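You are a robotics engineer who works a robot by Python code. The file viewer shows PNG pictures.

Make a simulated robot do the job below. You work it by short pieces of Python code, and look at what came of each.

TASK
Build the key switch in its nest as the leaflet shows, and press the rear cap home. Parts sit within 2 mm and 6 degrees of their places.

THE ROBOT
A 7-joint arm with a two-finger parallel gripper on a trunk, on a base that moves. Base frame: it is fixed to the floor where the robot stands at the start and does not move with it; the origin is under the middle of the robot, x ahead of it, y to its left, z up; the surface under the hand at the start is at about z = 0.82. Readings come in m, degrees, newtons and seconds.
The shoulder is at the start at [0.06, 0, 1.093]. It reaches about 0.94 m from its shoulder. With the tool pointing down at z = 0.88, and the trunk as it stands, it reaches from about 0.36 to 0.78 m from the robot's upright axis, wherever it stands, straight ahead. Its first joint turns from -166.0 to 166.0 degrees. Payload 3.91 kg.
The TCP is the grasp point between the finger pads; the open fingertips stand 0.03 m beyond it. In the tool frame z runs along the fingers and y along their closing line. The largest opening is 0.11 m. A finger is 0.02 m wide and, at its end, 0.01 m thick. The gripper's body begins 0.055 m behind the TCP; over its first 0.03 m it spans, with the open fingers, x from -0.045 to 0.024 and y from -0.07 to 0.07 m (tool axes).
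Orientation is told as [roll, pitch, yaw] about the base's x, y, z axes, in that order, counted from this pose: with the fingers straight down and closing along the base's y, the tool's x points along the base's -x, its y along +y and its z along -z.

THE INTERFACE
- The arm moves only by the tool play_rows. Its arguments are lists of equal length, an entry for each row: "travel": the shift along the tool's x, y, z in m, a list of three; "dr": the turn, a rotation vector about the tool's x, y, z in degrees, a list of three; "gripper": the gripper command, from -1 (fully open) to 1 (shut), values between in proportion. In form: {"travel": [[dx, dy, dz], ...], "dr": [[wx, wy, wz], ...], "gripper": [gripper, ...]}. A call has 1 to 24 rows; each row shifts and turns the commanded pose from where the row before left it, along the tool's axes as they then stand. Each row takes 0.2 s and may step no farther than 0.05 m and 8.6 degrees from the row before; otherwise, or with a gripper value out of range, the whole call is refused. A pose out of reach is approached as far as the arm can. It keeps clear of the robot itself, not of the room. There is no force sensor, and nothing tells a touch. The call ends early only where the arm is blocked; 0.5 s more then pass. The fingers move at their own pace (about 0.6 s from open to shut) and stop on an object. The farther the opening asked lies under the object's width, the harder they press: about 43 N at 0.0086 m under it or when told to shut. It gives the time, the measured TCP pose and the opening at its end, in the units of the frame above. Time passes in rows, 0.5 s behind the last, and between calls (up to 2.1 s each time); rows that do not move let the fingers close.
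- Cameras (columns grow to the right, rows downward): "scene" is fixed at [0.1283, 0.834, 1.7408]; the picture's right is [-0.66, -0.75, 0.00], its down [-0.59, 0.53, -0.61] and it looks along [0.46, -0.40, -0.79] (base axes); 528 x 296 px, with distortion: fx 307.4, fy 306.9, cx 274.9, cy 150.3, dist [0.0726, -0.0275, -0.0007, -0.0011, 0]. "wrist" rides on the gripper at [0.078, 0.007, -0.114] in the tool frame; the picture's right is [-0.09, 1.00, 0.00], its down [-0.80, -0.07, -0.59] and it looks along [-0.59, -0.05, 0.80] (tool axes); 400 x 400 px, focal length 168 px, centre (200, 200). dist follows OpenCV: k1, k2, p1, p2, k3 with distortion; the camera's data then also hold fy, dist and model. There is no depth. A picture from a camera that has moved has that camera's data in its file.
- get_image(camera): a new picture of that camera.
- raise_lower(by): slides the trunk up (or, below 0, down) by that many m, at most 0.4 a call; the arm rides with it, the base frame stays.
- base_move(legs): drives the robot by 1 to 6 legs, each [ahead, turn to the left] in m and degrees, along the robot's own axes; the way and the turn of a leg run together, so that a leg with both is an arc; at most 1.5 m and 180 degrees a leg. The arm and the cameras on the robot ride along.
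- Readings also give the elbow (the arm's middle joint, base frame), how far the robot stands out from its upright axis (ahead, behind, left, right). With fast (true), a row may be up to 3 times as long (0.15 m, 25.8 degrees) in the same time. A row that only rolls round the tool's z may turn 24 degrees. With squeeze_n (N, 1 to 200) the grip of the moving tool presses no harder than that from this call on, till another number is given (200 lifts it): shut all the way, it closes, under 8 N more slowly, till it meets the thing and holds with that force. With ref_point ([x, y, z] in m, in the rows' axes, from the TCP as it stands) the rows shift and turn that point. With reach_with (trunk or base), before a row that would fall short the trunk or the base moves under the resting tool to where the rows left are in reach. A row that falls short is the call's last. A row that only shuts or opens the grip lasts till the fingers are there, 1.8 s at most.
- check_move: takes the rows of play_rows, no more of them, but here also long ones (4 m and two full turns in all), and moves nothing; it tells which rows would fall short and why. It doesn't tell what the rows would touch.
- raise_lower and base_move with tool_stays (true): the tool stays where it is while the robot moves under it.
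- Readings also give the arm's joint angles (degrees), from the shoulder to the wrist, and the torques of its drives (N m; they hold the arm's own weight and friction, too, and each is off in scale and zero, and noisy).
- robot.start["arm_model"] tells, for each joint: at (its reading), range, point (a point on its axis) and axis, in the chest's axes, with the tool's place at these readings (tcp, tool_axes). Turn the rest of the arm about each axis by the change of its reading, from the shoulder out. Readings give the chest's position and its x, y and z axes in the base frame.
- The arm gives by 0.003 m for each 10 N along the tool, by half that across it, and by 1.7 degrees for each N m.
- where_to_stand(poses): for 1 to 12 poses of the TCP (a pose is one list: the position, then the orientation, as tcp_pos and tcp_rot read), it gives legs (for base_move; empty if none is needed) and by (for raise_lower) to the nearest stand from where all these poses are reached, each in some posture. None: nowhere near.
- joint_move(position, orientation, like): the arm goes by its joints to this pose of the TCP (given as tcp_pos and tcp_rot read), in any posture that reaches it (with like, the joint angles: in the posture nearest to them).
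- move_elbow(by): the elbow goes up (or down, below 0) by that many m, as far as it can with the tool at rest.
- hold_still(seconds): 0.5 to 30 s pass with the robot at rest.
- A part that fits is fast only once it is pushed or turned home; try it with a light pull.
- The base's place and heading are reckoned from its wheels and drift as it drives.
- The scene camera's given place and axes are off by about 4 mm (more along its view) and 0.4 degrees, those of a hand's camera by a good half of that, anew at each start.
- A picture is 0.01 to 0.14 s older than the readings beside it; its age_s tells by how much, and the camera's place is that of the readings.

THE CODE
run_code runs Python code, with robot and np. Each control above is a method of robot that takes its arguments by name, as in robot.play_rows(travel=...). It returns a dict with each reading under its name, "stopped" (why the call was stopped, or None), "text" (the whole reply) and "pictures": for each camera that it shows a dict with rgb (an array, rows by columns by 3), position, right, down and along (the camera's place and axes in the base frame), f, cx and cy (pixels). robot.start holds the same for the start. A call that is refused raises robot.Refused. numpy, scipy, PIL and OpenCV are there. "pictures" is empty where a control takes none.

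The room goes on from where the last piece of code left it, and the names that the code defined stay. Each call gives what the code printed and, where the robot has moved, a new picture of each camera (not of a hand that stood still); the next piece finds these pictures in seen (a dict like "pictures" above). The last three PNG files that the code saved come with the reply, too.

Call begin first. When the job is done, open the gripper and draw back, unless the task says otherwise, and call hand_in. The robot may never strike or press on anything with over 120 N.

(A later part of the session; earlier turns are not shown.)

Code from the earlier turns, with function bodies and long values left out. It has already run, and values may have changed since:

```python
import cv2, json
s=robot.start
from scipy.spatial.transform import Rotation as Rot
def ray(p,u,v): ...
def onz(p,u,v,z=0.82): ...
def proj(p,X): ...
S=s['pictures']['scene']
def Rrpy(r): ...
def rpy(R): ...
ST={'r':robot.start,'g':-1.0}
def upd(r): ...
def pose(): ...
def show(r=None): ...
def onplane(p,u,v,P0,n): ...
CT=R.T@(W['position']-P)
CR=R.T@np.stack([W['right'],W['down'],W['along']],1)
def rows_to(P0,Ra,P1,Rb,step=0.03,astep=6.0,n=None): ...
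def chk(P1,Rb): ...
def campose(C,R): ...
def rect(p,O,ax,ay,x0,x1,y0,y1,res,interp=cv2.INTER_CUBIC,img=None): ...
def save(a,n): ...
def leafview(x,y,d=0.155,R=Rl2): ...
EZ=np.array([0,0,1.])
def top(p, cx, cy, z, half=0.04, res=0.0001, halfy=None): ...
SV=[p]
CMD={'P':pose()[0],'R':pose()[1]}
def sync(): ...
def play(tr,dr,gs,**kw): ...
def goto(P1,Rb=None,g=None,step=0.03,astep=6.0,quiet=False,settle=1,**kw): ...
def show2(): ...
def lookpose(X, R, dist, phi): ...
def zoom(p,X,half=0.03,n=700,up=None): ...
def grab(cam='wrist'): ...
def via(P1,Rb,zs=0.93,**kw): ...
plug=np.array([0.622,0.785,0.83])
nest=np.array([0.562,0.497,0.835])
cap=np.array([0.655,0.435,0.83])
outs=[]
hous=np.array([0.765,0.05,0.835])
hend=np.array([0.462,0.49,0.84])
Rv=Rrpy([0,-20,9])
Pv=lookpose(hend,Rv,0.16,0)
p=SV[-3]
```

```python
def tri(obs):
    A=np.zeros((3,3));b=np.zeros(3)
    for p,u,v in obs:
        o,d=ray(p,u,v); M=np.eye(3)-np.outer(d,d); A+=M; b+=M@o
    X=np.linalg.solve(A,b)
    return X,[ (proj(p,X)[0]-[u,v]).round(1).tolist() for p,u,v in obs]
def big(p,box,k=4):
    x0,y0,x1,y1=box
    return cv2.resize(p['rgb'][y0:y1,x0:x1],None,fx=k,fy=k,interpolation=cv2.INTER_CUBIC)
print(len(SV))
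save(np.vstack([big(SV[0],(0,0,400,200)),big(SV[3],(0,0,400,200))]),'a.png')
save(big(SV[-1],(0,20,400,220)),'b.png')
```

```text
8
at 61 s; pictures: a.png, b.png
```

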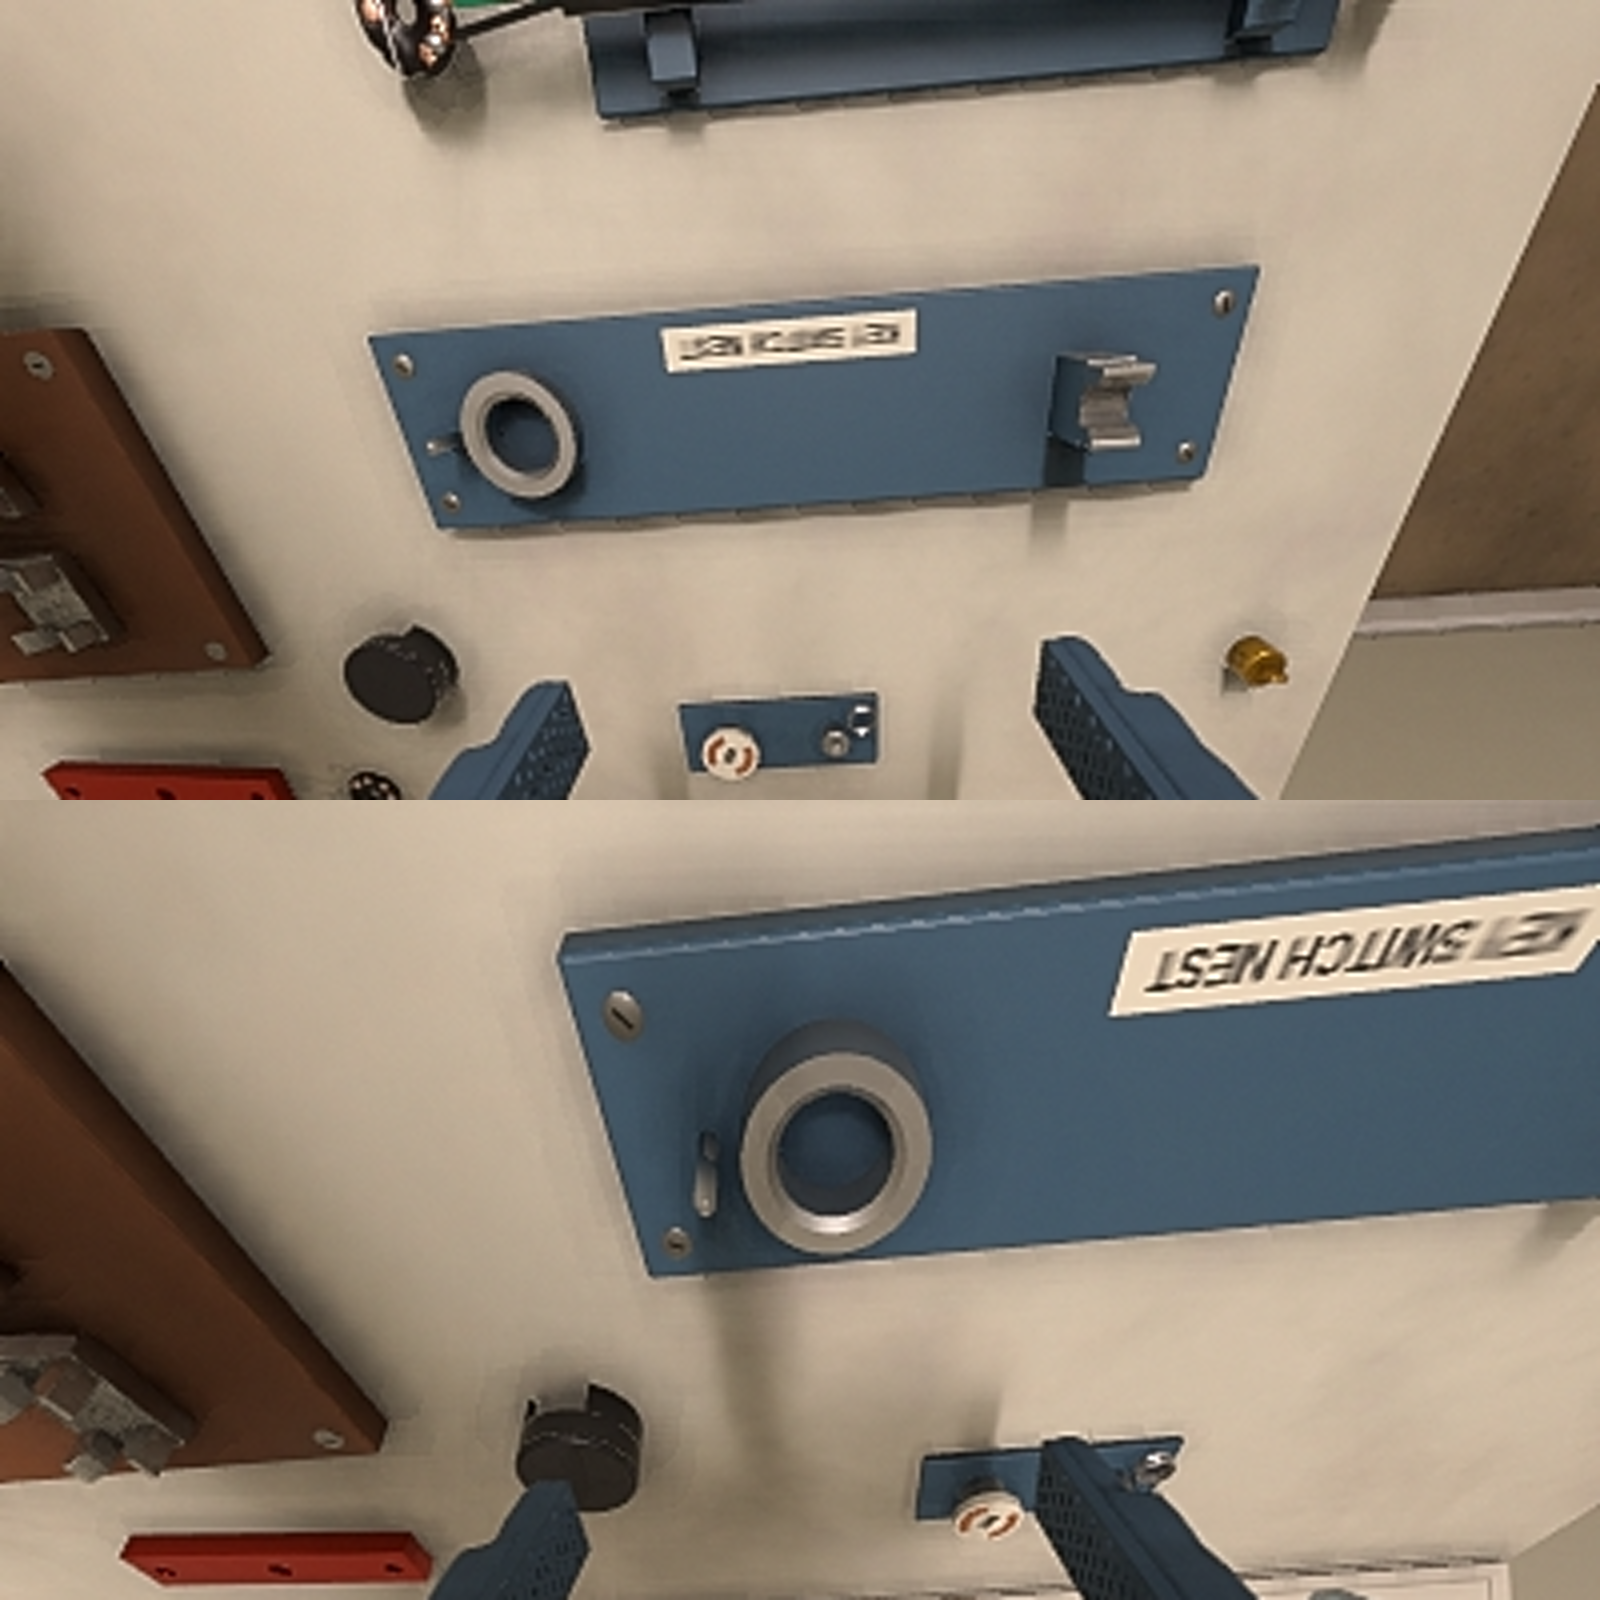

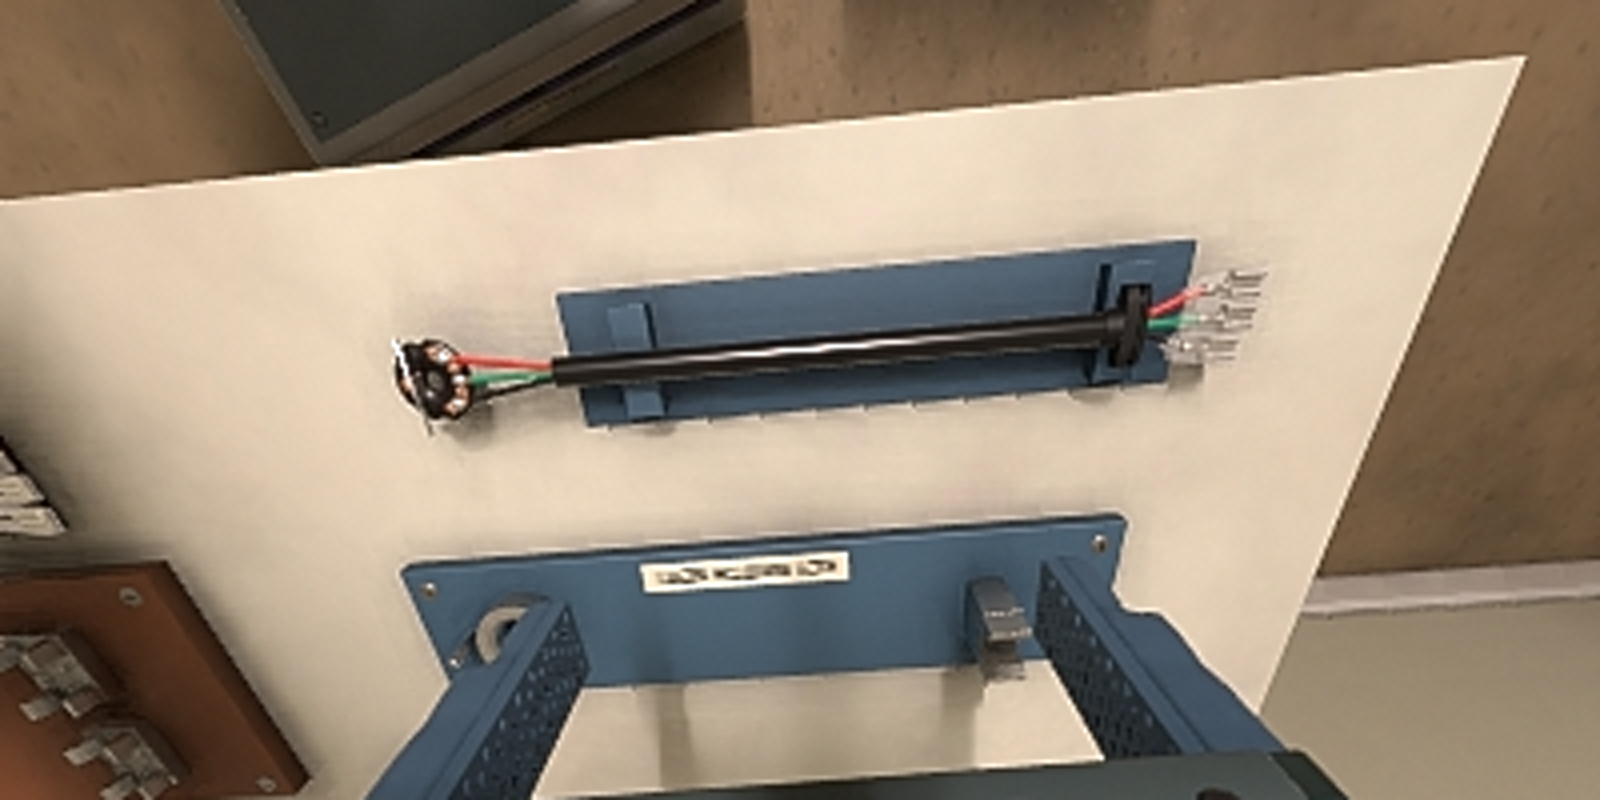

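```python
def px(u,v,k=4,x0=0,y0=0): return (u+0.5)/k-0.5+x0,(v+0.5)/k-0.5+y0
F={}
F['s1']=tri([(SV[0],*px(402,365)),(SV[3],*px(622,1016-800)),(SV[7],*px(428,589,y0=20))])
F['s2']=tri([(SV[0],*px(450,501)),(SV[3],*px(677,1243-800))])
F['s3']=tri([(SV[0],*px(1224,301)),(SV[7],*px(1099,545,y0=20))])
F['l1']=tri([(SV[0],*px(661,329)),(SV[3],*px(1134,932-800)),(SV[7],*px(641,566,y0=20))])
F['l2']=tri([(SV[0],*px(669,372)),(SV[3],*px(1110,1017-800)),(SV[7],*px(646,592,y0=20))])
F['pin']=tri([(SV[0],*px(433,446)),(SV[3],*px(705,1210-800)),(SV[7],*px(453,662,y0=20))])
F['nest']=tri([(SV[0],*px(517,440)),(SV[3],*px(834,1162-800))])
F['disc']=tri([(SV[0],*px(731,754)),(SV[3],*px(988,1519-800)),(SV[1],174.5,94)])
F['bs']=tri([(SV[0],*px(215,651)),(SV[3],*px(328,1439-800)),(SV[7],*px(265,783,y0=20))])
for k,v in F.items(): print(k,v[0].round(4),v[1])
```

```text
s1 [0.5486 0.4664 0.8252] [[0.6, 0.3], [-0.1, -1.4], [-0.5, 0.3]]
s2 [0.589  0.4727 0.8281] [[-0.1, 0.2], [0.2, -0.3]]
s3 [0.5123 0.7264 0.8259] [[0.5, 0.1], [-0.4, -0.1]]
l1 [0.5326 0.5517 0.826 ] [[0.7, 0.4], [0.4, -1.2], [-0.5, 0.2]]
l2 [0.5439 0.5532 0.8255] [[0.3, 0.2], [0.2, -1.1], [-0.2, 0.3]]
pin [0.568  0.4809 0.8478] [[0.2, 0.5], [0.5, -2.0], [-0.5, 0.5]]
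nest [0.565  0.5046 0.8387] [[0.2, -0.2], [-0.3, 0.5]]
disc [0.6875 0.5757 0.8321] [[0.2, 0.5], [0.2, -0.2], [-0.9, -0.9]]
bs [0.654  0.3648 0.8296] [[0.4, -0.0], [0.2, -0.3], [-0.5, 0.3]]
at 61 s; pictures: none, as the robot has not moved
```

```python
p=SV[5]
print({k:v for k,v in p.items() if k!='rgb'})
print('brass2',onz(p,412/3.5,450/3.5,0.826),onz(S,972/3,262/3,0.826))
print('leafgap',onz(p,595/3.5,603/3.5,0.82),onz(S,922/3,247/3,0.82))
print('nest',F['nest'][0],onz(S,787/3,563/3,0.839))
print('disc',F['disc'][0],onz(S,672/3,533/3,0.832))
print(ST['r']['text'])
sc=grab('scene')
save(np.hstack([big(S,(280,60,360,130),8),big(sc,(280,60,360,130),8)]),'a.png')
```

```text
{'position': array([0.7045, 0.0549, 0.9905]), 'right': array([0.1786, 0.9835, 0.0298]), 'down': array([ 0.6093, -0.1343,  0.7815]), 'along': array([ 0.7726, -0.1214, -0.6232]), 'f': 168.4, 'cx': 200.0, 'cy': 200.0, 'age_s': 0.015, 'tcp': (array([0.8064, 0.0401, 0.9003]), array([[-0.96163901,  0.09230716,  0.25832111],
       [ 0.09090165,  0.99570775, -0.01740615],
       [-0.25881905,  0.00674338, -0.96590229]])), 'w': 0.1097}
brass2 [ 0.77695175 -0.03759841  0.826     ] [ 0.77430504 -0.02713843  0.826     ]
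leafgap [ 0.84873881 -0.00691712  0.82      ] [ 0.85178896 -0.00132689  0.82      ]
nest [0.5650172  0.50460715 0.83868801] [0.55569417 0.51297904 0.839     ]
disc [0.68748021 0.57566245 0.83211027] [0.67822038 0.58435999 0.832     ]
time: 61.4
tcp_pos: [0.498, 0.6118, 0.9589]
tcp_rot: [0.0, 0.1, 8.8]
width: 0.1097
joint angles: [-12.6, 30.5, 11.0, 108.7, -8.2, 41.6, 42.8]
joint torques: [0.78, -17.49, 1.06, -5.74, 0.05, -0.16, -0.04]
elbow: [0.3347, 0.4112, 1.4012]
joints allow a turn about the tool's z of: [190.0, -260.0]
trunk travel left (down, up): [-0.538, 0.072]
robot x, y, heading: [0.0969, 0.2472, 23.5]
stands out: [0.568, 0.252, 0.262, 0.258]
chest position: [0.1017, 0.2483, 1.0921]
chest axes: [[0.918, 0.3965, 0.0001], [-0.3965, 0.918, 0.0], [-0.0001, 0.0, 1.0]]
at 61 s; pictures: a.png
```

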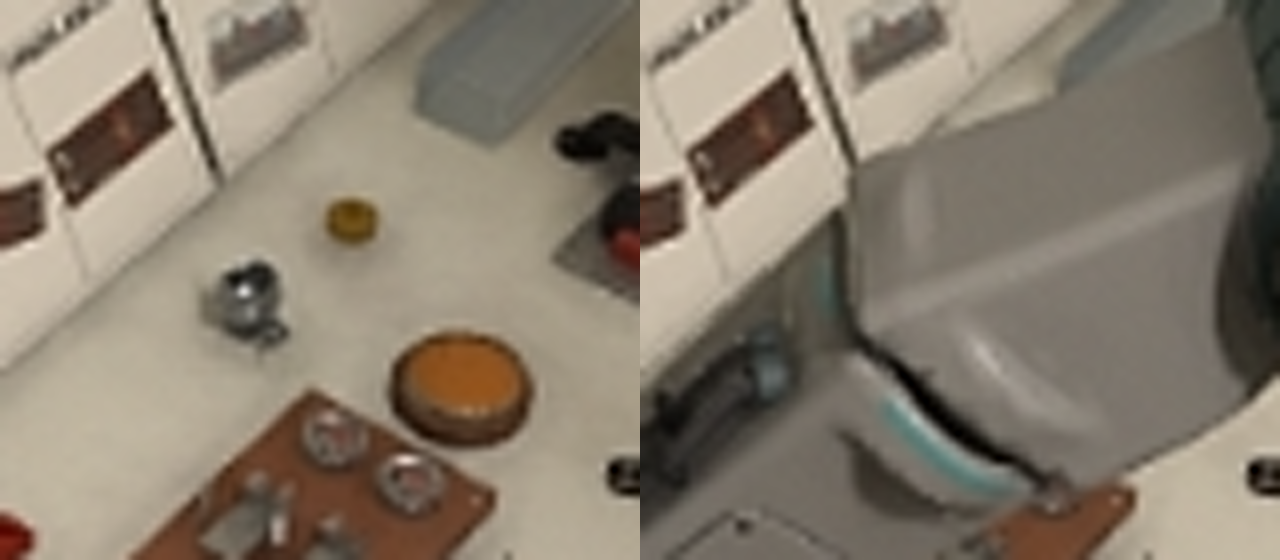

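```python
goto([0.55,0.74,0.97],Rrpy([0,0,40]),settle=2); p=grab(); SV.append(p)
sc=grab('scene')
save(np.hstack([big(S,(280,60,360,130),8),big(sc,(280,60,360,130),8)]),'a.png')
```

```text
t 63.1 pos [0.5503, 0.7405, 0.9701] rot [0.1, -0.2, 39.8] w 0.1097 err mm [0.3 0.5 0.1] deg [ 0.2 -0.1 -0.2] q [-15.0, 46.6, 19.1, 77.6, -16.1, 58.2, 20.7] tau [0.69, -22.42, 1.94, -6.8, 0.04, -0.15, 0.03]
at 63 s; pictures: scene, wrist, a.png
```

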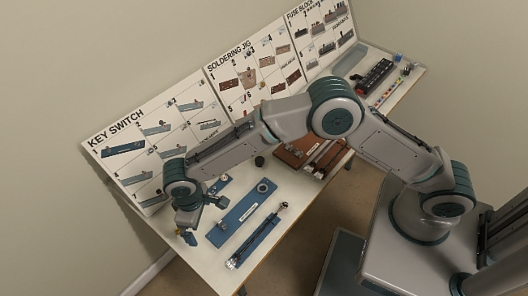

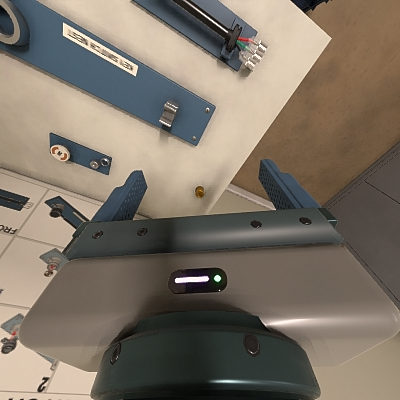

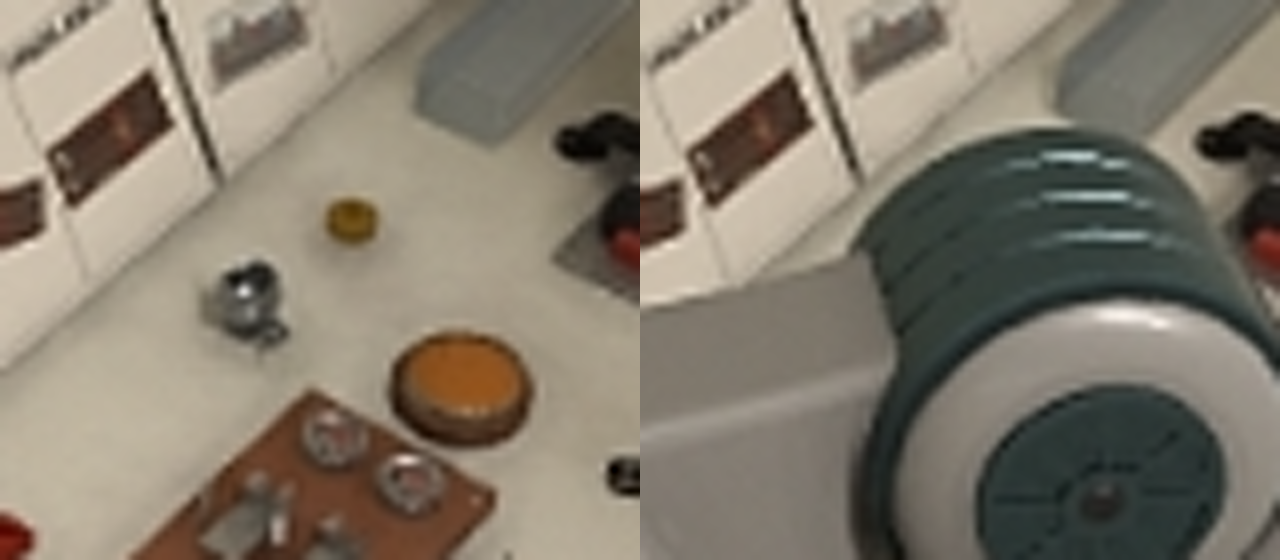

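```python
W0=s['pictures']['wrist']
print(onz(W0,244,201,0.84),onz(W0,215,206,0.826),onz(S,933/3,292/3,0.84))
via([0.72,0.10,0.98],Rrpy([0,0,0]),zs=0.98,settle=2); p=grab(); SV.append(p)
save(np.hstack([top(W0,0.74,0.06,0.835,0.08,0.00025,0.12),top(p,0.74,0.06,0.835,0.08,0.00025,0.12)]),'a.png')
```

```text
[0.74767212 0.07378144 0.84      ] [ 0.7714696  -0.02219246  0.826     ] [0.75766679 0.0733568  0.84      ]
t 69.2 pos [0.7187, 0.1015, 0.9773] rot [0.4, 0.1, -0.1] w 0.1097 err mm [-1.3  1.5 -2.7] deg [ 0.4  0.1 -0.1] q [45.2, 41.6, 7.3, 83.5, -5.6, 55.4, -13.1] tau [0.16, -21.48, 0.66, -7.13, -0.01, -0.05, -0.01]
at 69 s; pictures: scene, wrist, a.png
```

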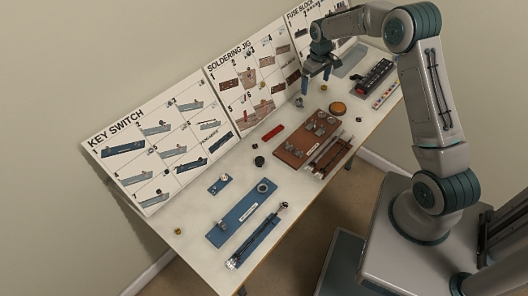

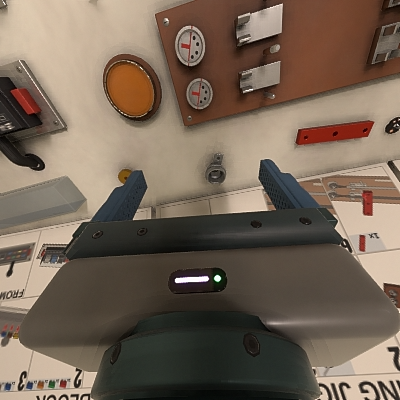

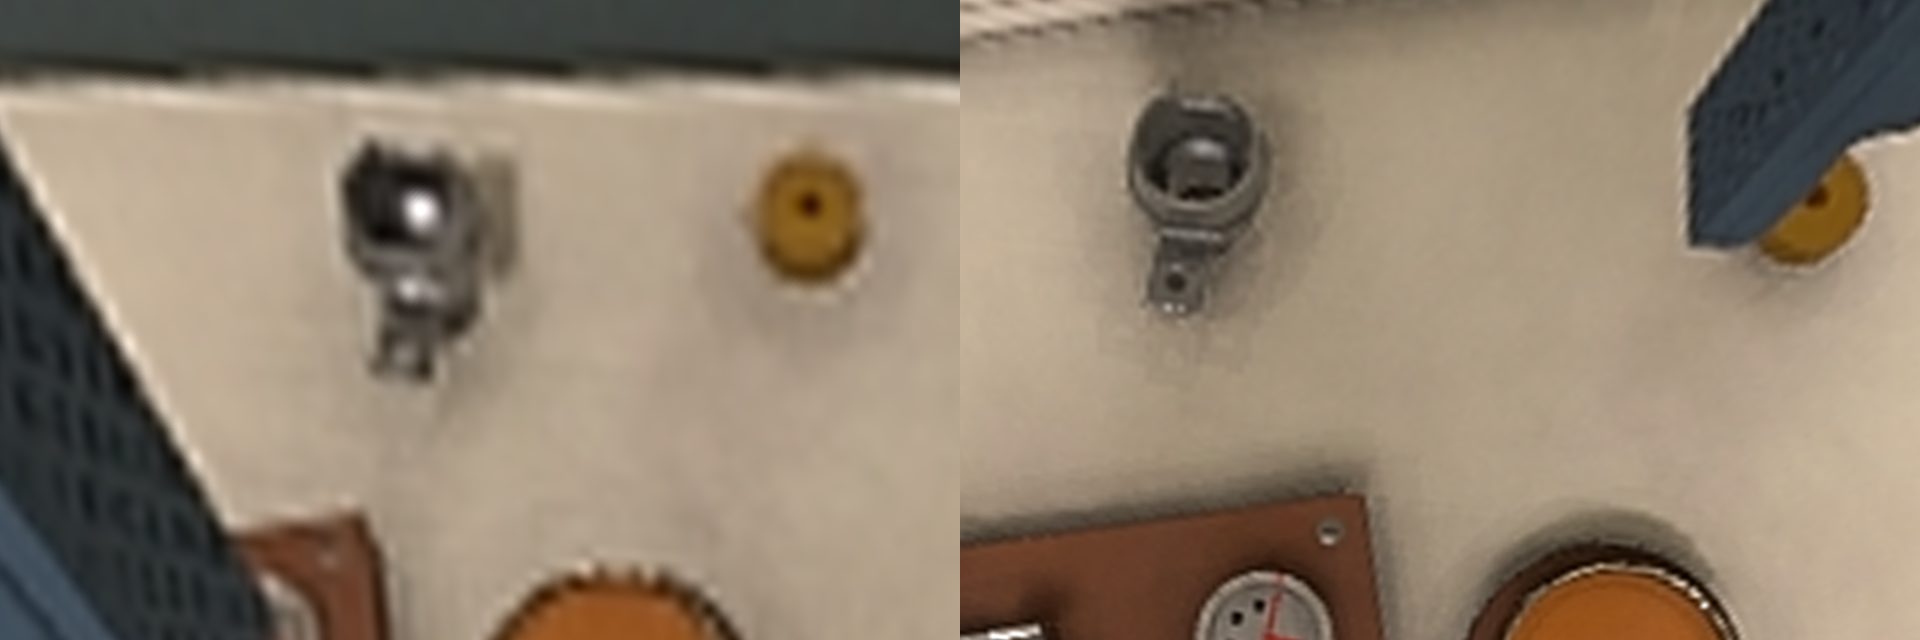

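```python
NEST=np.array([0.565,0.5046,0.839])
CAL=[]
via([NEST[0],NEST[1],0.97],Rrpy([0,0,9]),zs=0.97,quiet=True)
for yaw,z,phi,pit in [(9,0.90,22,0),(9,0.90,0,0),(-45,0.90,22,0),(-90,0.90,20,0),(-90,0.91,0,0),(-135,0.90,22,0),(-45,0.95,5,0),(55,0.90,5,0),(99,0.90,22,0),(140,0.90,20,0),(99,0.91,0,0),(55,0.96,20,0),(9,0.91,10,20),(9,0.90,10,-20)]:
    R=Rrpy([0,pit,yaw])
    dz=(R@np.array([-np.sin(np.radians(phi)),0,np.cos(np.radians(phi))]))[2]
    dist=(z+(R@CT)[2]-NEST[2])/-dz
    P=lookpose(NEST,R,dist,phi)
    goto(P,R,settle=3,astep=8); CAL.append(grab())
save(np.vstack([np.hstack([c['rgb'][:210] for c in CAL[i:i+4]]+[np.zeros((210,400,3),'u1')]*(4-len(CAL[i:i+4]))) for i in range(0,len(CAL),4)]),'a.png')
```

```text
t 74.4 pos [0.5731, 0.5025, 0.8982] rot [0.1, 0.3, 8.6] w 0.1097 err mm [ 1.7  2.8 -1.8] deg [ 0.1  0.3 -0.4] q [3.1, 36.6, 10.8, 111.2, -11.4, 33.3, 29.9] tau [0.42, -18.11, 0.85, -5.12, 0.04, -0.08, 0.02]
t 75.7 pos [0.6421, 0.5093, 0.8964] rot [0.1, 0.3, 8.6] w 0.1097 err mm [ 1.  -1.5 -3.6] deg [ 0.1  0.3 -0.4] q [5.2, 43.3, 10.8, 97.1, -11.0, 40.8, 25.9] tau [-0.15, -20.92, 0.92, -5.55, -0.06, -0.14, 0.04]
t 77.8 pos [0.5651, 0.4945, 0.8987] rot [0.4, -0.1, -45.3] w 0.1097 err mm [ 0.3 -2.1 -1.3] deg [ 0.2 -0.4 -0.3] q [-8.0, 35.2, -3.4, 113.5, 4.1, 31.1, 70.4] tau [0.64, -17.28, -0.24, -5.27, -0.1, 0.0, -0.05]
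t 79.7 pos [0.5599, 0.4915, 0.8968] rot [0.0, 0.5, -90.4] w 0.1097 err mm [ 0.7 -0.6 -3.2] deg [ 0.5 -0.  -0.4] q [-16.4, 35.3, -14.1, 114.9, 16.3, 31.5, 104.6] tau [0.68, -17.21, -1.13, -5.06, -0.05, -0.04, -0.04]
t 81.1 pos [0.5586, 0.4297, 0.9089] rot [0.0, 0.4, -90.3] w 0.1097 err mm [-0.6  1.3 -1.1] deg [ 0.4 -0.  -0.3] q [-9.8, 31.4, -14.6, 120.0, 15.9, 30.2, 97.2] tau [0.57, -15.64, -1.4, -4.9, -0.02, 0.01, -0.03]
t 83.0 pos [0.5595, 0.5065, 0.8991] rot [-0.2, 0.3, -135.2] w 0.1097 err mm [ 2.5  1.7 -0.9] deg [ 0.4 -0.1 -0.2] q [-27.3, 38.0, -26.1, 113.4, 28.7, 34.8, 140.6] tau [0.89, -17.94, -2.53, -4.6, -0.03, -0.17, -0.04]
t 86.1 pos [0.6012, 0.4614, 0.947] rot [0.1, 0.2, -45.1] w 0.1097 err mm [ 0.4  0.9 -3. ] deg [ 0.2  0.1 -0.1] q [-3.9, 31.5, -5.5, 109.0, 4.7, 39.6, 64.1] tau [0.24, -17.04, -0.79, -6.05, 0.04, -0.07, 0.03]
t 89.4 pos [0.6058, 0.5519, 0.8988] rot [0.1, 0.0, 54.7] w 0.1097 err mm [ 1.1  0.8 -1.2] deg [ 0.1  0.1 -0.3] q [5.7, 42.9, 19.3, 99.8, -20.1, 40.7, -7.1] tau [0.24, -20.2, 1.93, -5.23, 0.04, -0.12, 0.02]
t 91.3 pos [0.5696, 0.5129, 0.8981] rot [0.0, -0.1, 98.8] w 0.1097 err mm [-0.3  1.9 -1.9] deg [ 0.1  0.  -0.2] q [16.0, 40.0, 29.2, 110.7, -31.2, 37.2, -42.4] tau [0.23, -17.48, 3.12, -5.11, 0.0, 0.02, 0.01]
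t 93.2 pos [0.559, 0.5179, 0.8982] rot [-0.1, 0.0, 139.9] w 0.1097 err mm [-0.1  0.8 -1.8] deg [ 0.1 -0.1 -0.1] q [21.8, 42.3, 38.4, 112.1, -40.8, 39.8, -74.6] tau [0.37, -17.68, 3.8, -4.42, 0.02, -0.07, 0.01]
t 95.1 pos [0.5589, 0.582, 0.9099] rot [0.0, 0.1, 98.6] w 0.1097 err mm [ 0.1  1.3 -0.1] deg [-0.1 -0.  -0.4] q [8.7, 42.0, 30.8, 104.5, -30.8, 42.1, -36.2] tau [0.93, -18.84, 3.45, -5.02, -0.11, -0.12, -0.05]
t 97.0 pos [0.5635, 0.4932, 0.9611] rot [0.2, -0.2, 54.7] w 0.1097 err mm [-0.9 -0.4  1.1] deg [ 0.3  0.  -0.3] q [13.7, 29.6, 23.2, 112.7, -16.9, 40.9, -11.6] tau [0.02, -15.51, 1.88, -5.85, -0.12, 0.01, -0.06]
t 99.1 pos [0.635, 0.5072, 0.907] rot [0.2, 20.2, 8.8] w 0.1097 err mm [ 1.3 -2.4 -3. ] deg [ 0.2  0.2 -0.3] q [6.9, 50.7, 12.3, 82.2, -3.7, 67.2, 19.1] tau [0.56, -22.61, 1.55, -5.8, 0.09, 0.23, -0.04]
t 101.0 pos [0.5935, 0.5049, 0.898] rot [0.3, -19.9, 8.5] w 0.1097 err mm [-0.6  1.6 -2. ] deg [ 0.3  0.1 -0.4] q [-15.1, 33.7, -9.1, 120.6, -17.9, 7.8, 40.3] tau [0.78, -17.17, -0.59, -4.81, 0.04, -0.29, -0.04]
at 101 s; pictures: scene, wrist, a.png
```

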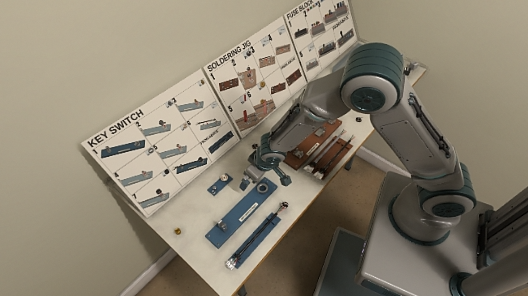

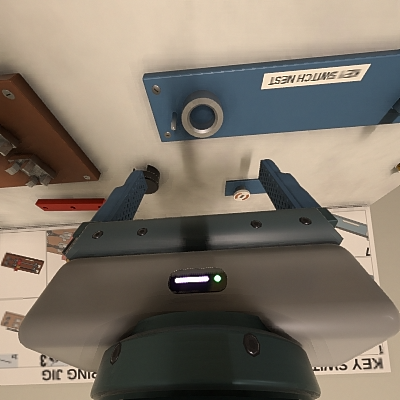

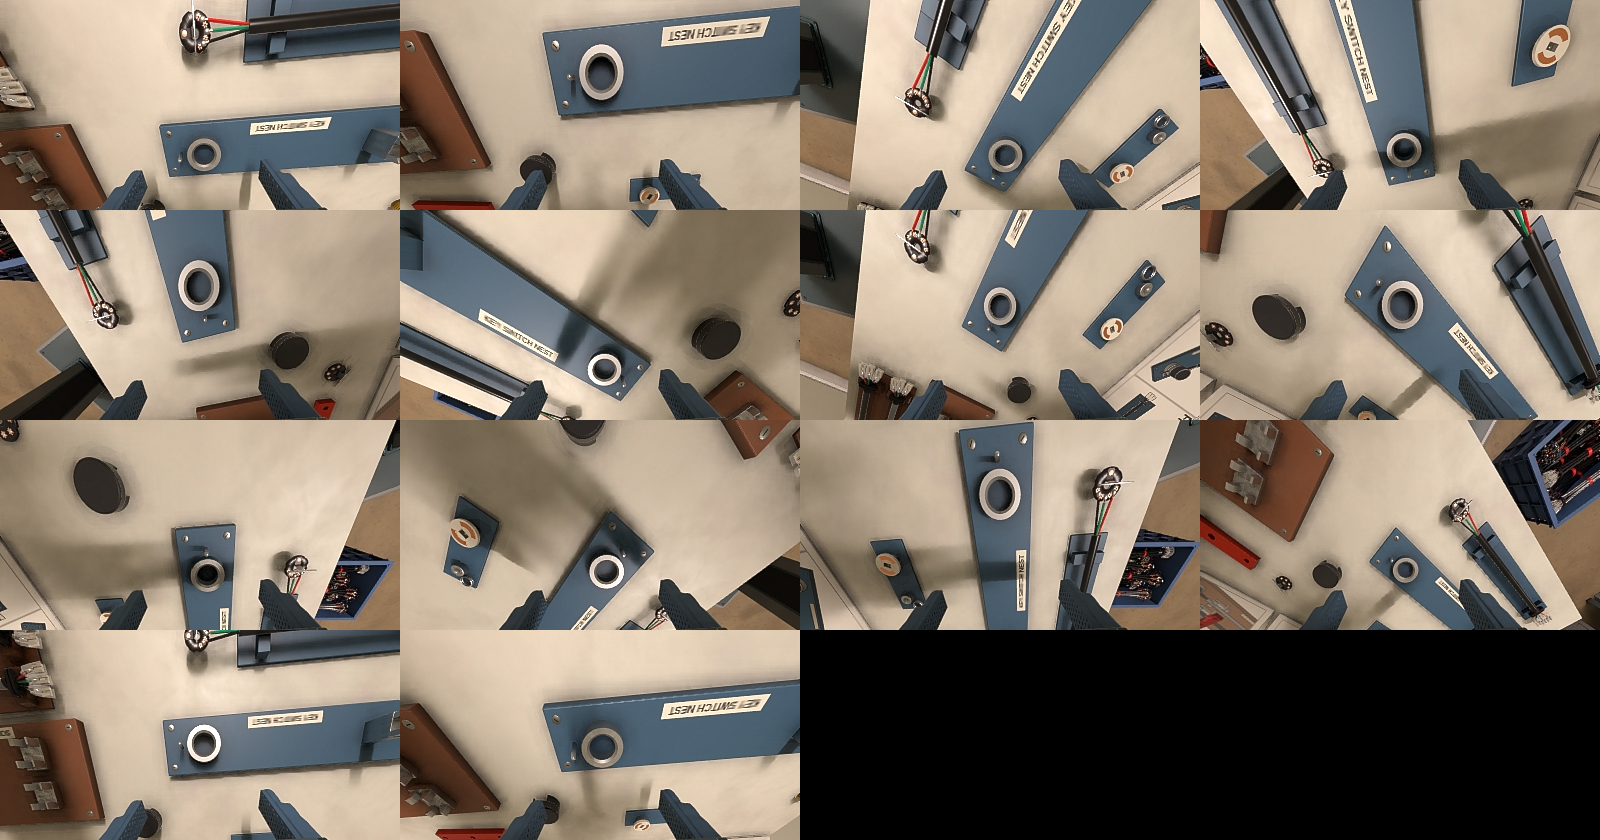

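```python
for c in CAL:
    P,R=c['tcp']; Rc=np.stack([c['right'],c['down'],c['along']],1)
    print((R.T@(c['position']-P)*1000).round(1),np.degrees(Rot.from_matrix(R.T@Rc@CR.T).as_rotvec()).round(2),c['age_s'])
for i in range(4):
    r=upd(robot.hold_still(seconds=0.5)); print(r['tcp_pos'],r['tcp_rot'],r['chest position'],r['joint angles'])
    g=robot.get_image(camera='wrist'); print(g['pictures']['wrist']['position'], [k for k in g.keys()])
```

```text
[  77.5    5.  -113.4] [ 0.01 -0.06 -0.03] 0.021
[  77.     7.5 -114.8] [ 0.05 -0.12  0.03] 0.015
[  77.4    8.8 -114.2] [-0.    0.09 -0.  ] 0.039
[  77.5    7.7 -113.9] [-0.03 -0.11  0.08] 0.031
[  76.1    7.9 -113.6] [ 0.   -0.04  0.05] 0.024
[  76.3    7.5 -112.6] [ 0.05 -0.11 -0.02] 0.016
[  76.4    7.1 -112.6] [ 0.05 -0.13  0.  ] 0.035
[  79.1    7.  -113.5] [ 0.07 -0.05  0.03] 0.02
[  77.4    4.9 -113.7] [ 0.16  0.08 -0.02] 0.045
[  79.1    6.7 -114.6] [ 0.14  0.02 -0.04] 0.036
[  79.5    7.8 -114. ] [-0.01 -0.09  0.01] 0.028
[  78.9    6.4 -113.8] [-0.02 -0.    0.04] 0.019
[  77.1    6.1 -114.4] [0.07 0.04 0.02] 0.043
[  76.9    4.6 -113.2] [ 0.01 -0.11 -0.07] 0.034
[0.5935, 0.505, 0.8981] [0.3, -19.9, 8.5] [0.1026, 0.2486, 1.0926] [-15.1, 33.7, -9.0, 120.6, -17.8, 7.8, 40.3]
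[0.4833 0.4926 0.9784] ['stopped', 'text', 'taken', 'pictures']
[0.5935, 0.505, 0.8981] [0.3, -19.9, 8.5] [0.1026, 0.2485, 1.0926] [-15.1, 33.7, -9.0, 120.6, -17.8, 7.8, 40.3]
[0.4833 0.4927 0.9784] ['stopped', 'text', 'taken', 'pictures']
[0.5935, 0.505, 0.8981] [0.3, -19.9, 8.5] [0.1026, 0.2486, 1.0926] [-15.1, 33.7, -9.0, 120.6, -17.8, 7.8, 40.3]
[0.4833 0.4927 0.9784] ['stopped', 'text', 'taken', 'pictures']
[0.5935, 0.505, 0.8981] [0.3, -19.9, 8.5] [0.1026, 0.2486, 1.0926] [-15.1, 33.7, -9.0, 120.6, -17.8, 7.8, 40.3]
[0.4833 0.4927 0.9784] ['stopped', 'text', 'taken', 'pictures']
at 103 s; pictures: scene, wrist
```

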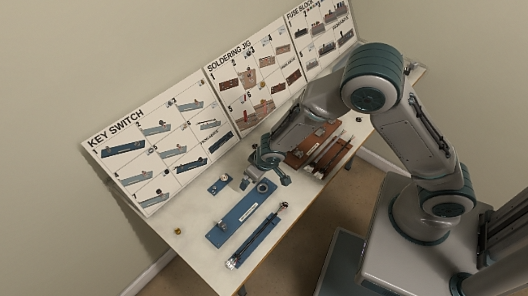

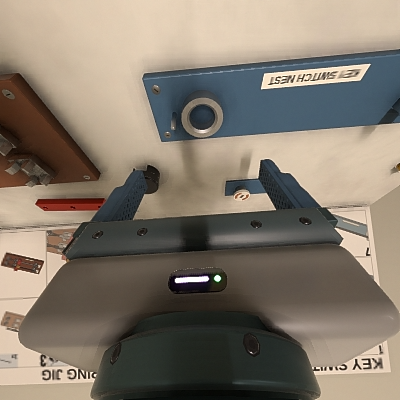

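```python
from scipy.ndimage import map_coordinates, gaussian_filter1d
from scipy.optimize import least_squares
CT0=np.mean([c['tcp'][1].T@(c['position']-c['tcp'][0]) for c in CAL],0); print(CT0)
CT=np.array([0.0777,0.0068,-0.1139])
CR=Rot.from_matrix([c['tcp'][1].T@np.stack([c['right'],c['down'],c['along']],1) for c in CAL]).mean().as_matrix()
MASK=np.zeros((400,400),'u1')
cv2.fillPoly(MASK,[np.array([(0,400),(0,300),(60,255),(78,218),(88,218),(113,184),(122,182),(132,167),(145,167),(151,187),(137,216),(272,206),(256,178),(257,156),(273,156),(282,170),(294,171),(324,204),(334,204),(347,245),(400,290),(400,400)])],1)
def camof(p): return np.array(p['position'],float),Rot.from_matrix(np.stack([p['right'],p['down'],p['along']],1)).as_matrix()
K={'f':168.4,'cx':199.5,'cy':199.5}
def pj(C,Rc,X,K=K):
    Y=(np.atleast_2d(X)-C)@Rc
    return np.stack([K['cx']+K['f']*Y[:,0]/Y[:,2],K['cy']+K['f']*Y[:,1]/Y[:,2]],1)
def circ(c,r,a): return np.array(c)+r*np.stack([np.cos(a),np.sin(a),0*a],1)
def edges(img,uv,nrm,rng=3.0,pol=0,chan=None,minG=4,mask=MASK):
    # returns found points, weight
    ts=np.arange(-rng-1,rng+1.01,0.125)
    U=uv[:,None,:]+ts[None,:,None]*nrm[:,None,:]
    g=img.astype('f4')@(np.array([.33,.34,.33],'f4') if chan is None else np.array(chan,'f4'))
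    prof=map_coordinates(g,[U[...,1],U[...,0]],order=3,mode='nearest')
    d=gaussian_filter1d(prof,3.5,axis=1,order=1)*8
    sc=np.abs(d) if pol==0 else d*pol
    sc[:,:8]=0; sc[:,-8:]=0
    i=sc.argmax(1); k=np.arange(len(i))
    a,b,c=sc[k,i-1],sc[k,i],sc[k,i+1]
    off=np.clip(0.5*(a-c)/np.minimum(a-2*b+c,-1e-6),-1,1)
    t=ts[i]+off*0.125
    q=uv+t[:,None]*nrm
    ok=(b>minG)&(i>8)&(i<len(ts)-9)&(q.min(1)>2)&(q.max(1)<397)
    if mask is not None: ok&=mask[np.clip(q[:,1].round().astype(int),0,399),np.clip(q[:,0].round().astype(int),0,399)]==0
    return q,ok,b
def normals(C,Rc,X,T,Out):
    uv=pj(C,Rc,X); t=pj(C,Rc,X+1e-4*T)-uv; t/=np.linalg.norm(t,axis=1)[:,None]
    n=np.stack([t[:,1],-t[:,0]],1); o=pj(C,Rc,X+1e-4*Out)-uv
    n*=np.sign((n*o).sum(1))[:,None]
    return uv,n
def pdict(p,C,Rc):
    q=dict(p); q.update(position=C,right=Rc[:,0],down=Rc[:,1],along=Rc[:,2],f=K['f'],cx=K['cx'],cy=K['cy']); return q
save(np.vstack([top(CAL[1],0.56,0.55,0.826,0.04,0.00012,0.1)[:660,:1660],top(CAL[7],0.56,0.55,0.826,0.04,0.00012,0.1)[:660,:1660]]),'a.png')
```

```text
[ 0.07758547  0.0067771  -0.11373294]
at 103 s; pictures: a.png
```

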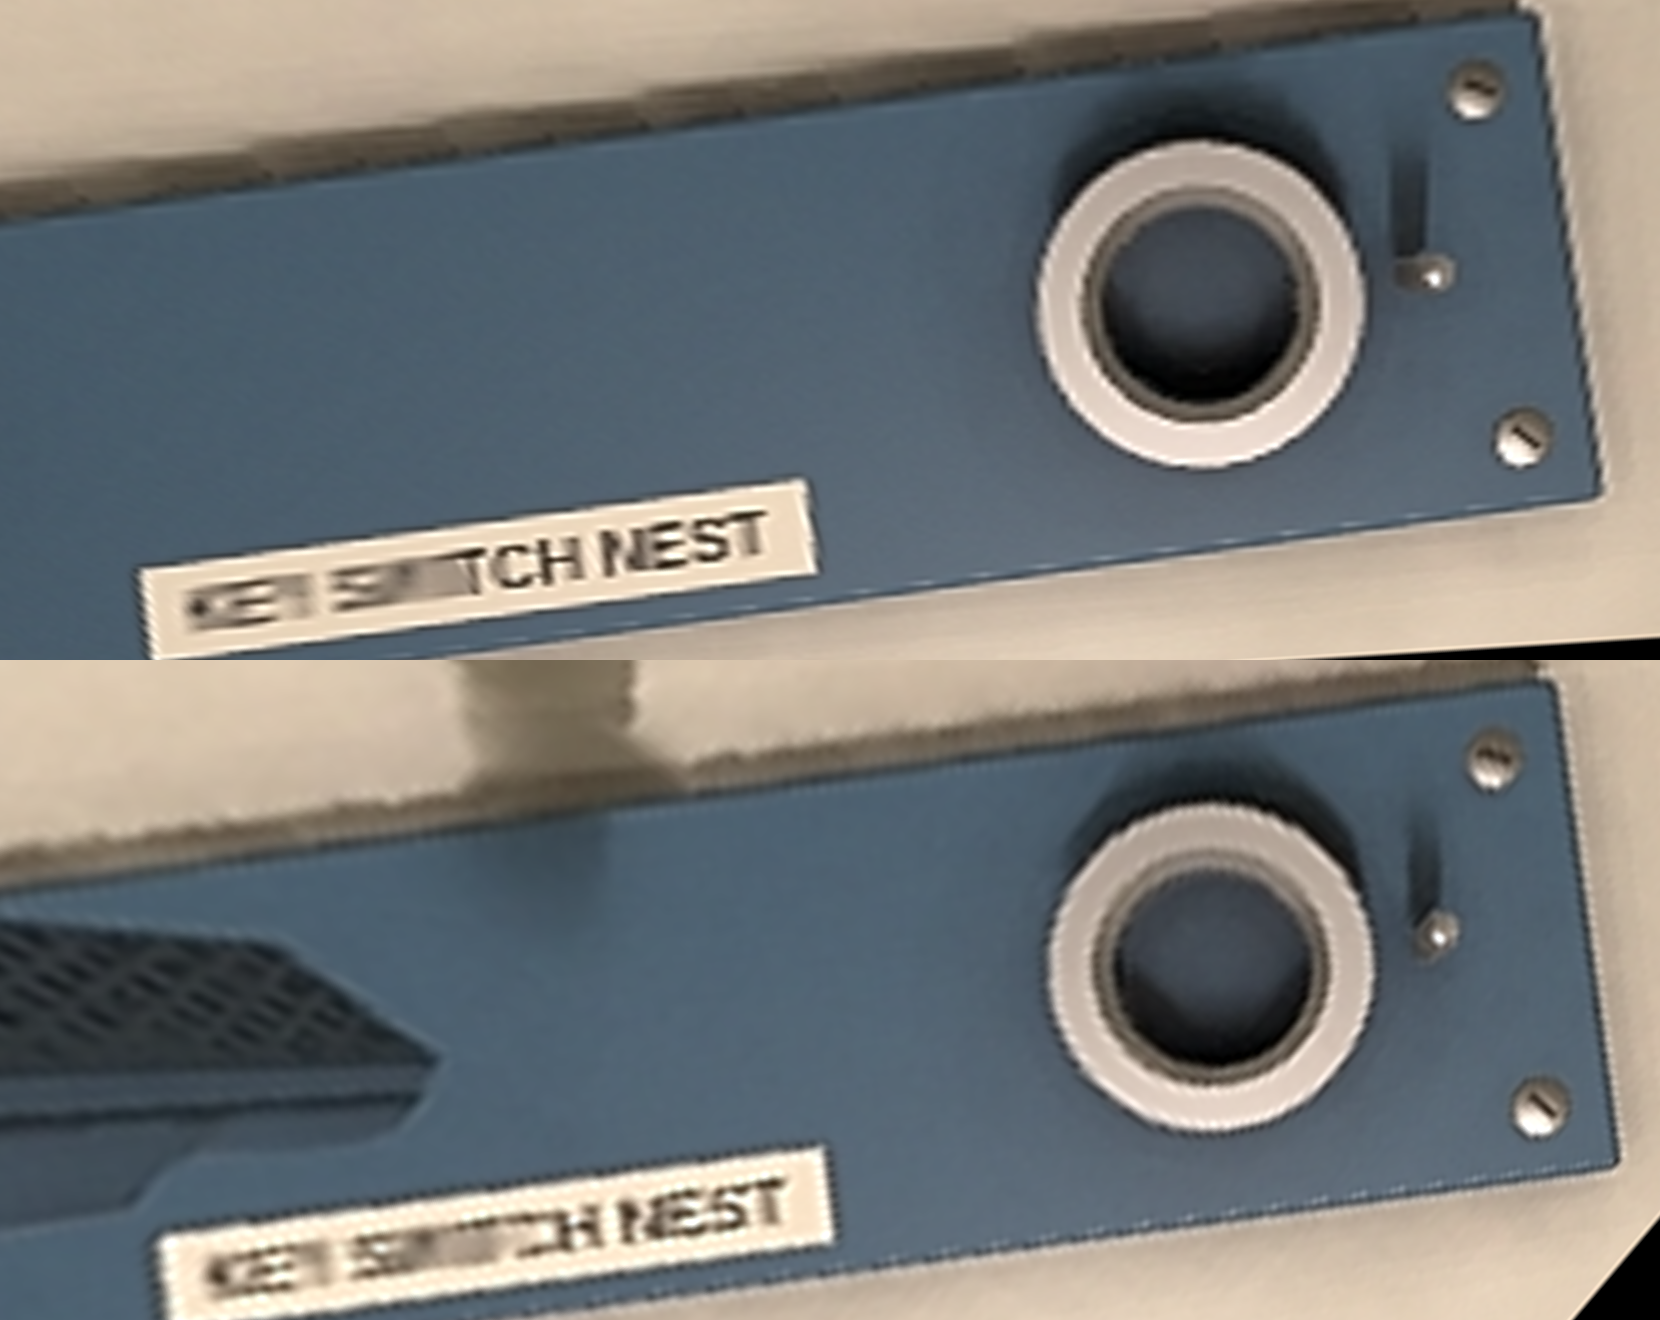

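```python
def meas(p):
    P,R=p['tcp']; C,Rc=camof(p)
    Rm=Rot.from_matrix([R,Rc@CR.T]).mean().as_matrix()
    return 0.5*(P+C-Rm@CT),Rm
names=['cx','cy','th','zr','rr','lu0','lu1','lv0','lv1','zl','su0','su1','sv','zs','rs']
J0=np.array([0.565,0.5046,np.radians(7.6),0.839,0.018,0.0515,0.1315,-0.0258,-0.0145,0.826,-0.035,0.228,0.021,0.8265,0.0035])
def jaxes(J): th=J[2]; return np.array([-np.sin(th),np.cos(th),0]),np.array([np.cos(th),np.sin(th),0])
def jmodel(J):
    U,V=jaxes(J); O=np.array([J[0],J[1],0]); X=[];T=[];Out=[]
    def addc(c,r,n):
        a=np.linspace(0,2*np.pi,n,endpoint=False); X.append(circ(c,r,a)); T.append(circ([0,0,0],1,a+np.pi/2)); Out.append(circ([0,0,0],1,a))
    addc(O+EZ*J[3],J[4],72)
    for v,sg in ((J[7],-1),(J[8],1)):
        us=np.linspace(J[5]+0.003,J[6]-0.003,30); X.append(O+EZ*J[9]+us[:,None]*U+v*V); T.append(np.tile(U,(30,1))); Out.append(np.tile(sg*V,(30,1)))
    for u,sg in ((J[5],-1),(J[6],1)):
        vs=np.linspace(J[7]+0.002,J[8]-0.002,8); X.append(O+EZ*J[9]+vs[:,None]*V+u*U); T.append(np.tile(V,(8,1))); Out.append(np.tile(sg*U,(8,1)))
    for u in (J[10],J[11]):
        for v in (-J[12],J[12]): addc(O+EZ*J[13]+u*U+v*V,J[14],14)
    return np.vstack(X),np.vstack(T),np.vstack(Out)
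def cam_from(P,R,H):
    return P+R@(CT+H[:3]),R@Rot.from_rotvec(H[3:6]).as_matrix()@CR
def viewpose(m,d): return m[0]+d[:3],Rot.from_rotvec(d[3:]).as_matrix()@m[1]
REDC=[1.0,0.3,-0.5]
def jobs(p,C,Rc,J,rng):
    X,T,Out=jmodel(J); uv,n=normals(C,Rc,X,T,Out)
    q,ok,b=edges(p['rgb'],uv,n,rng,pol=-1,chan=REDC,minG=10)
    ok&=((X-C)@Rc[:,2]>0.03)
    return q,n,ok
VS=CAL; M=[meas(p) for p in VS]
x=np.concatenate([J0,np.zeros(6),np.zeros(6*len(VS))]); nJ=len(J0)
for it,rng in enumerate([4,3,2,1.5,1.2]):
    obs=[jobs(p,*cam_from(*viewpose(M[i],x[nJ+6+6*i:nJ+12+6*i]),x[nJ:nJ+6]),x[:nJ],rng) for i,p in enumerate(VS)]
    def res(x,parts=False):
        X=jmodel(x[:nJ])[0]; H=x[nJ:nJ+6]; out=[]
        for i,(q,n,ok) in enumerate(obs):
            C,Rc=cam_from(*viewpose(M[i],x[nJ+6+6*i:nJ+12+6*i]),H)
            e=((pj(C,Rc,X[ok])-q[ok])*n[ok]).sum(1)/0.3
            out.append(e if parts else np.sign(e)*np.sqrt(2*(np.sqrt(1+e*e)-1)))
        if parts: return out
        d=x[nJ+6:].reshape(-1,6)
        out+=[(d[:,:3]/0.0006).ravel(),(d[:,3:]/np.radians(0.07)).ravel(),H[:3]/0.0025,H[3:]/np.radians(0.3),(x[:nJ]-J0)/0.01]
        return np.concatenate(out)
    so=least_squares(res,x,x_scale=1e-3,max_nfev=15); x=so.x
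    print(it,[int(o[2].sum()) for o in obs],[round(float(np.median(np.abs(e))*0.3),2) for e in res(x,True)])
J=x[:nJ]; H=x[nJ:nJ+6]; cov=np.linalg.inv(so.jac.T@so.jac); sd=np.sqrt(np.diag(cov))
print({n:(round(v,5),round(e,5)) for n,v,e in zip(names,J,sd)},np.degrees(J[2]))
print('H',H[:3]*1000,np.degrees(H[3:]),sd[nJ:nJ+3]*1000,np.degrees(sd[nJ+3:nJ+6]))
d=x[nJ+6:].reshape(-1,6); print(np.hstack([d[:,:3]*1000,np.degrees(d[:,3:])]).round(2))
```

```text
0 [168, 175, 161, 156, 109, 176, 121, 171, 129, 146, 166, 138, 174, 168] [0.12, 0.13, 0.11, 0.11, 0.12, 0.15, 0.08, 0.1, 0.11, 0.11, 0.14, 0.08, 0.15, 0.11]
1 [176, 169, 161, 157, 109, 176, 126, 173, 131, 143, 169, 145, 174, 171] [0.13, 0.11, 0.1, 0.11, 0.1, 0.15, 0.1, 0.12, 0.16, 0.09, 0.16, 0.09, 0.17, 0.1]
2 [173, 168, 161, 155, 104, 174, 124, 171, 128, 147, 168, 146, 173, 174] [0.12, 0.11, 0.1, 0.1, 0.09, 0.13, 0.09, 0.1, 0.13, 0.09, 0.16, 0.08, 0.16, 0.1]
3 [173, 169, 158, 154, 102, 172, 120, 167, 129, 143, 167, 136, 172, 173] [0.11, 0.1, 0.09, 0.09, 0.08, 0.11, 0.07, 0.08, 0.13, 0.08, 0.14, 0.06, 0.16, 0.1]
4 [167, 169, 152, 148, 106, 168, 118, 170, 130, 142, 169, 143, 174, 169] [0.1, 0.1, 0.08, 0.08, 0.08, 0.1, 0.07, 0.08, 0.13, 0.08, 0.14, 0.06, 0.14, 0.1]
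{'cx': (np.float64(0.56437), np.float64(0.00018)), 'cy': (np.float64(0.50469), np.float64(0.00017)), 'th': (np.float64(0.13306), np.float64(0.00283)), 'zr': (np.float64(0.84239), np.float64(0.0011)), 'rr': (np.float64(0.01806), np.float64(8e-05)), 'lu0': (np.float64(0.0497), np.float64(0.00023)), 'lu1': (np.float64(0.1298), np.float64(0.0006)), 'lv0': (np.float64(-0.02582), np.float64(0.00013)), 'lv1': (np.float64(-0.01457), np.float64(8e-05)), 'zl': (np.float64(0.82972), np.float64(0.00111)), 'su0': (np.float64(-0.0358), np.float64(0.00016)), 'su1': (np.float64(0.228), np.float64(0.01)), 'sv': (np.float64(0.02115), np.float64(0.0001)), 'zs': (np.float64(0.82873), np.float64(0.00112)), 'rs': (np.float64(0.00286), np.float64(3e-05))} 7.623971497032706
H [-0.45831394 -1.36992797 -1.8739384 ] [-0.10303704 -0.0789049   0.00780006] [0.32840182 0.28858887 1.27431797] [0.05883124 0.06347799 0.15953634]
[[ 0.18  0.3   0.11  0.03 -0.03 -0.06]
 [ 0.01 -0.36  0.9   0.01 -0.02 -0.04]
 [-0.7   0.58 -0.89  0.03  0.   -0.07]
 [-0.55 -0.56  0.49 -0.   -0.01 -0.02]
 [ 0.2  -0.25  0.42  0.01 -0.04  0.06]
 [ 0.24 -0.48 -0.57 -0.02 -0.05 -0.02]
 [ 0.2  -0.07  0.25  0.01 -0.02  0.04]
 [ 0.21 -0.02  0.14 -0.06 -0.05  0.04]
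 [ 0.4  -0.29  0.55  0.   -0.04  0.06]
 [ 0.2  -0.07 -1.17  0.02 -0.01  0.01]
 [ 0.03  0.24 -0.4  -0.06 -0.07  0.01]
 [ 0.76  0.07 -0.42 -0.01 -0.03  0.01]
 [-0.44  1.16 -0.07  0.05 -0.03 -0.01]
 [-0.72 -0.24  0.64  0.01 -0.02  0.  ]]
at 103 s; pictures: none, as the robot has not moved
```

```python
def gw(w): return float(np.clip(1-w/0.055,-1,1))
def grip(w,n=3,**kw):
    ST['g']=gw(w); r=play([[0,0,0]]*n,[[0,0,0]]*n,[ST['g']]*n,**kw); return r
goto([0.585,0.60,0.93],Rrpy([0,0,8]),settle=1)
goto([0.555,0.58,0.93],Rrpy([0,0,8]),settle=1)
FG=[]
for w in (0.11,0.07,0.035,0.015,0.0):
    r=grip(w); p=grab(); FG.append(p); print(r['width'])
save(np.vstack([big(FG[0],(100,140,300,230),8),big(FG[2],(100,140,300,230),8)]),'a.png')
save(np.vstack([big(FG[3],(100,140,300,230),8),big(FG[4],(100,140,300,230),8)]),'b.png')
```

```text
t 104.5 pos [0.5828, 0.6007, 0.928] rot [0.3, -0.2, 7.9] w 0.1097 err mm [-2.2  0.7 -2. ] deg [ 0.3 -0.2 -0.1] q [-7.3, 39.5, 9.4, 97.6, -8.4, 43.3, 36.3] tau [0.95, -20.45, 0.95, -5.92, 0.01, -0.15, -0.06]
t 105.2 pos [0.555, 0.5835, 0.9296] rot [0.5, -0.2, 7.8] w 0.1097 err mm [-0.   3.5 -0.4] deg [ 0.5 -0.1 -0.2] q [-7.4, 35.9, 9.3, 104.8, -8.3, 39.6, 36.8] tau [0.94, -19.09, 0.74, -5.61, 0.06, 0.01, -0.07]
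0.1097
0.0699
0.0349
0.0152
0.0
at 110 s; pictures: scene, wrist, a.png, b.png
```

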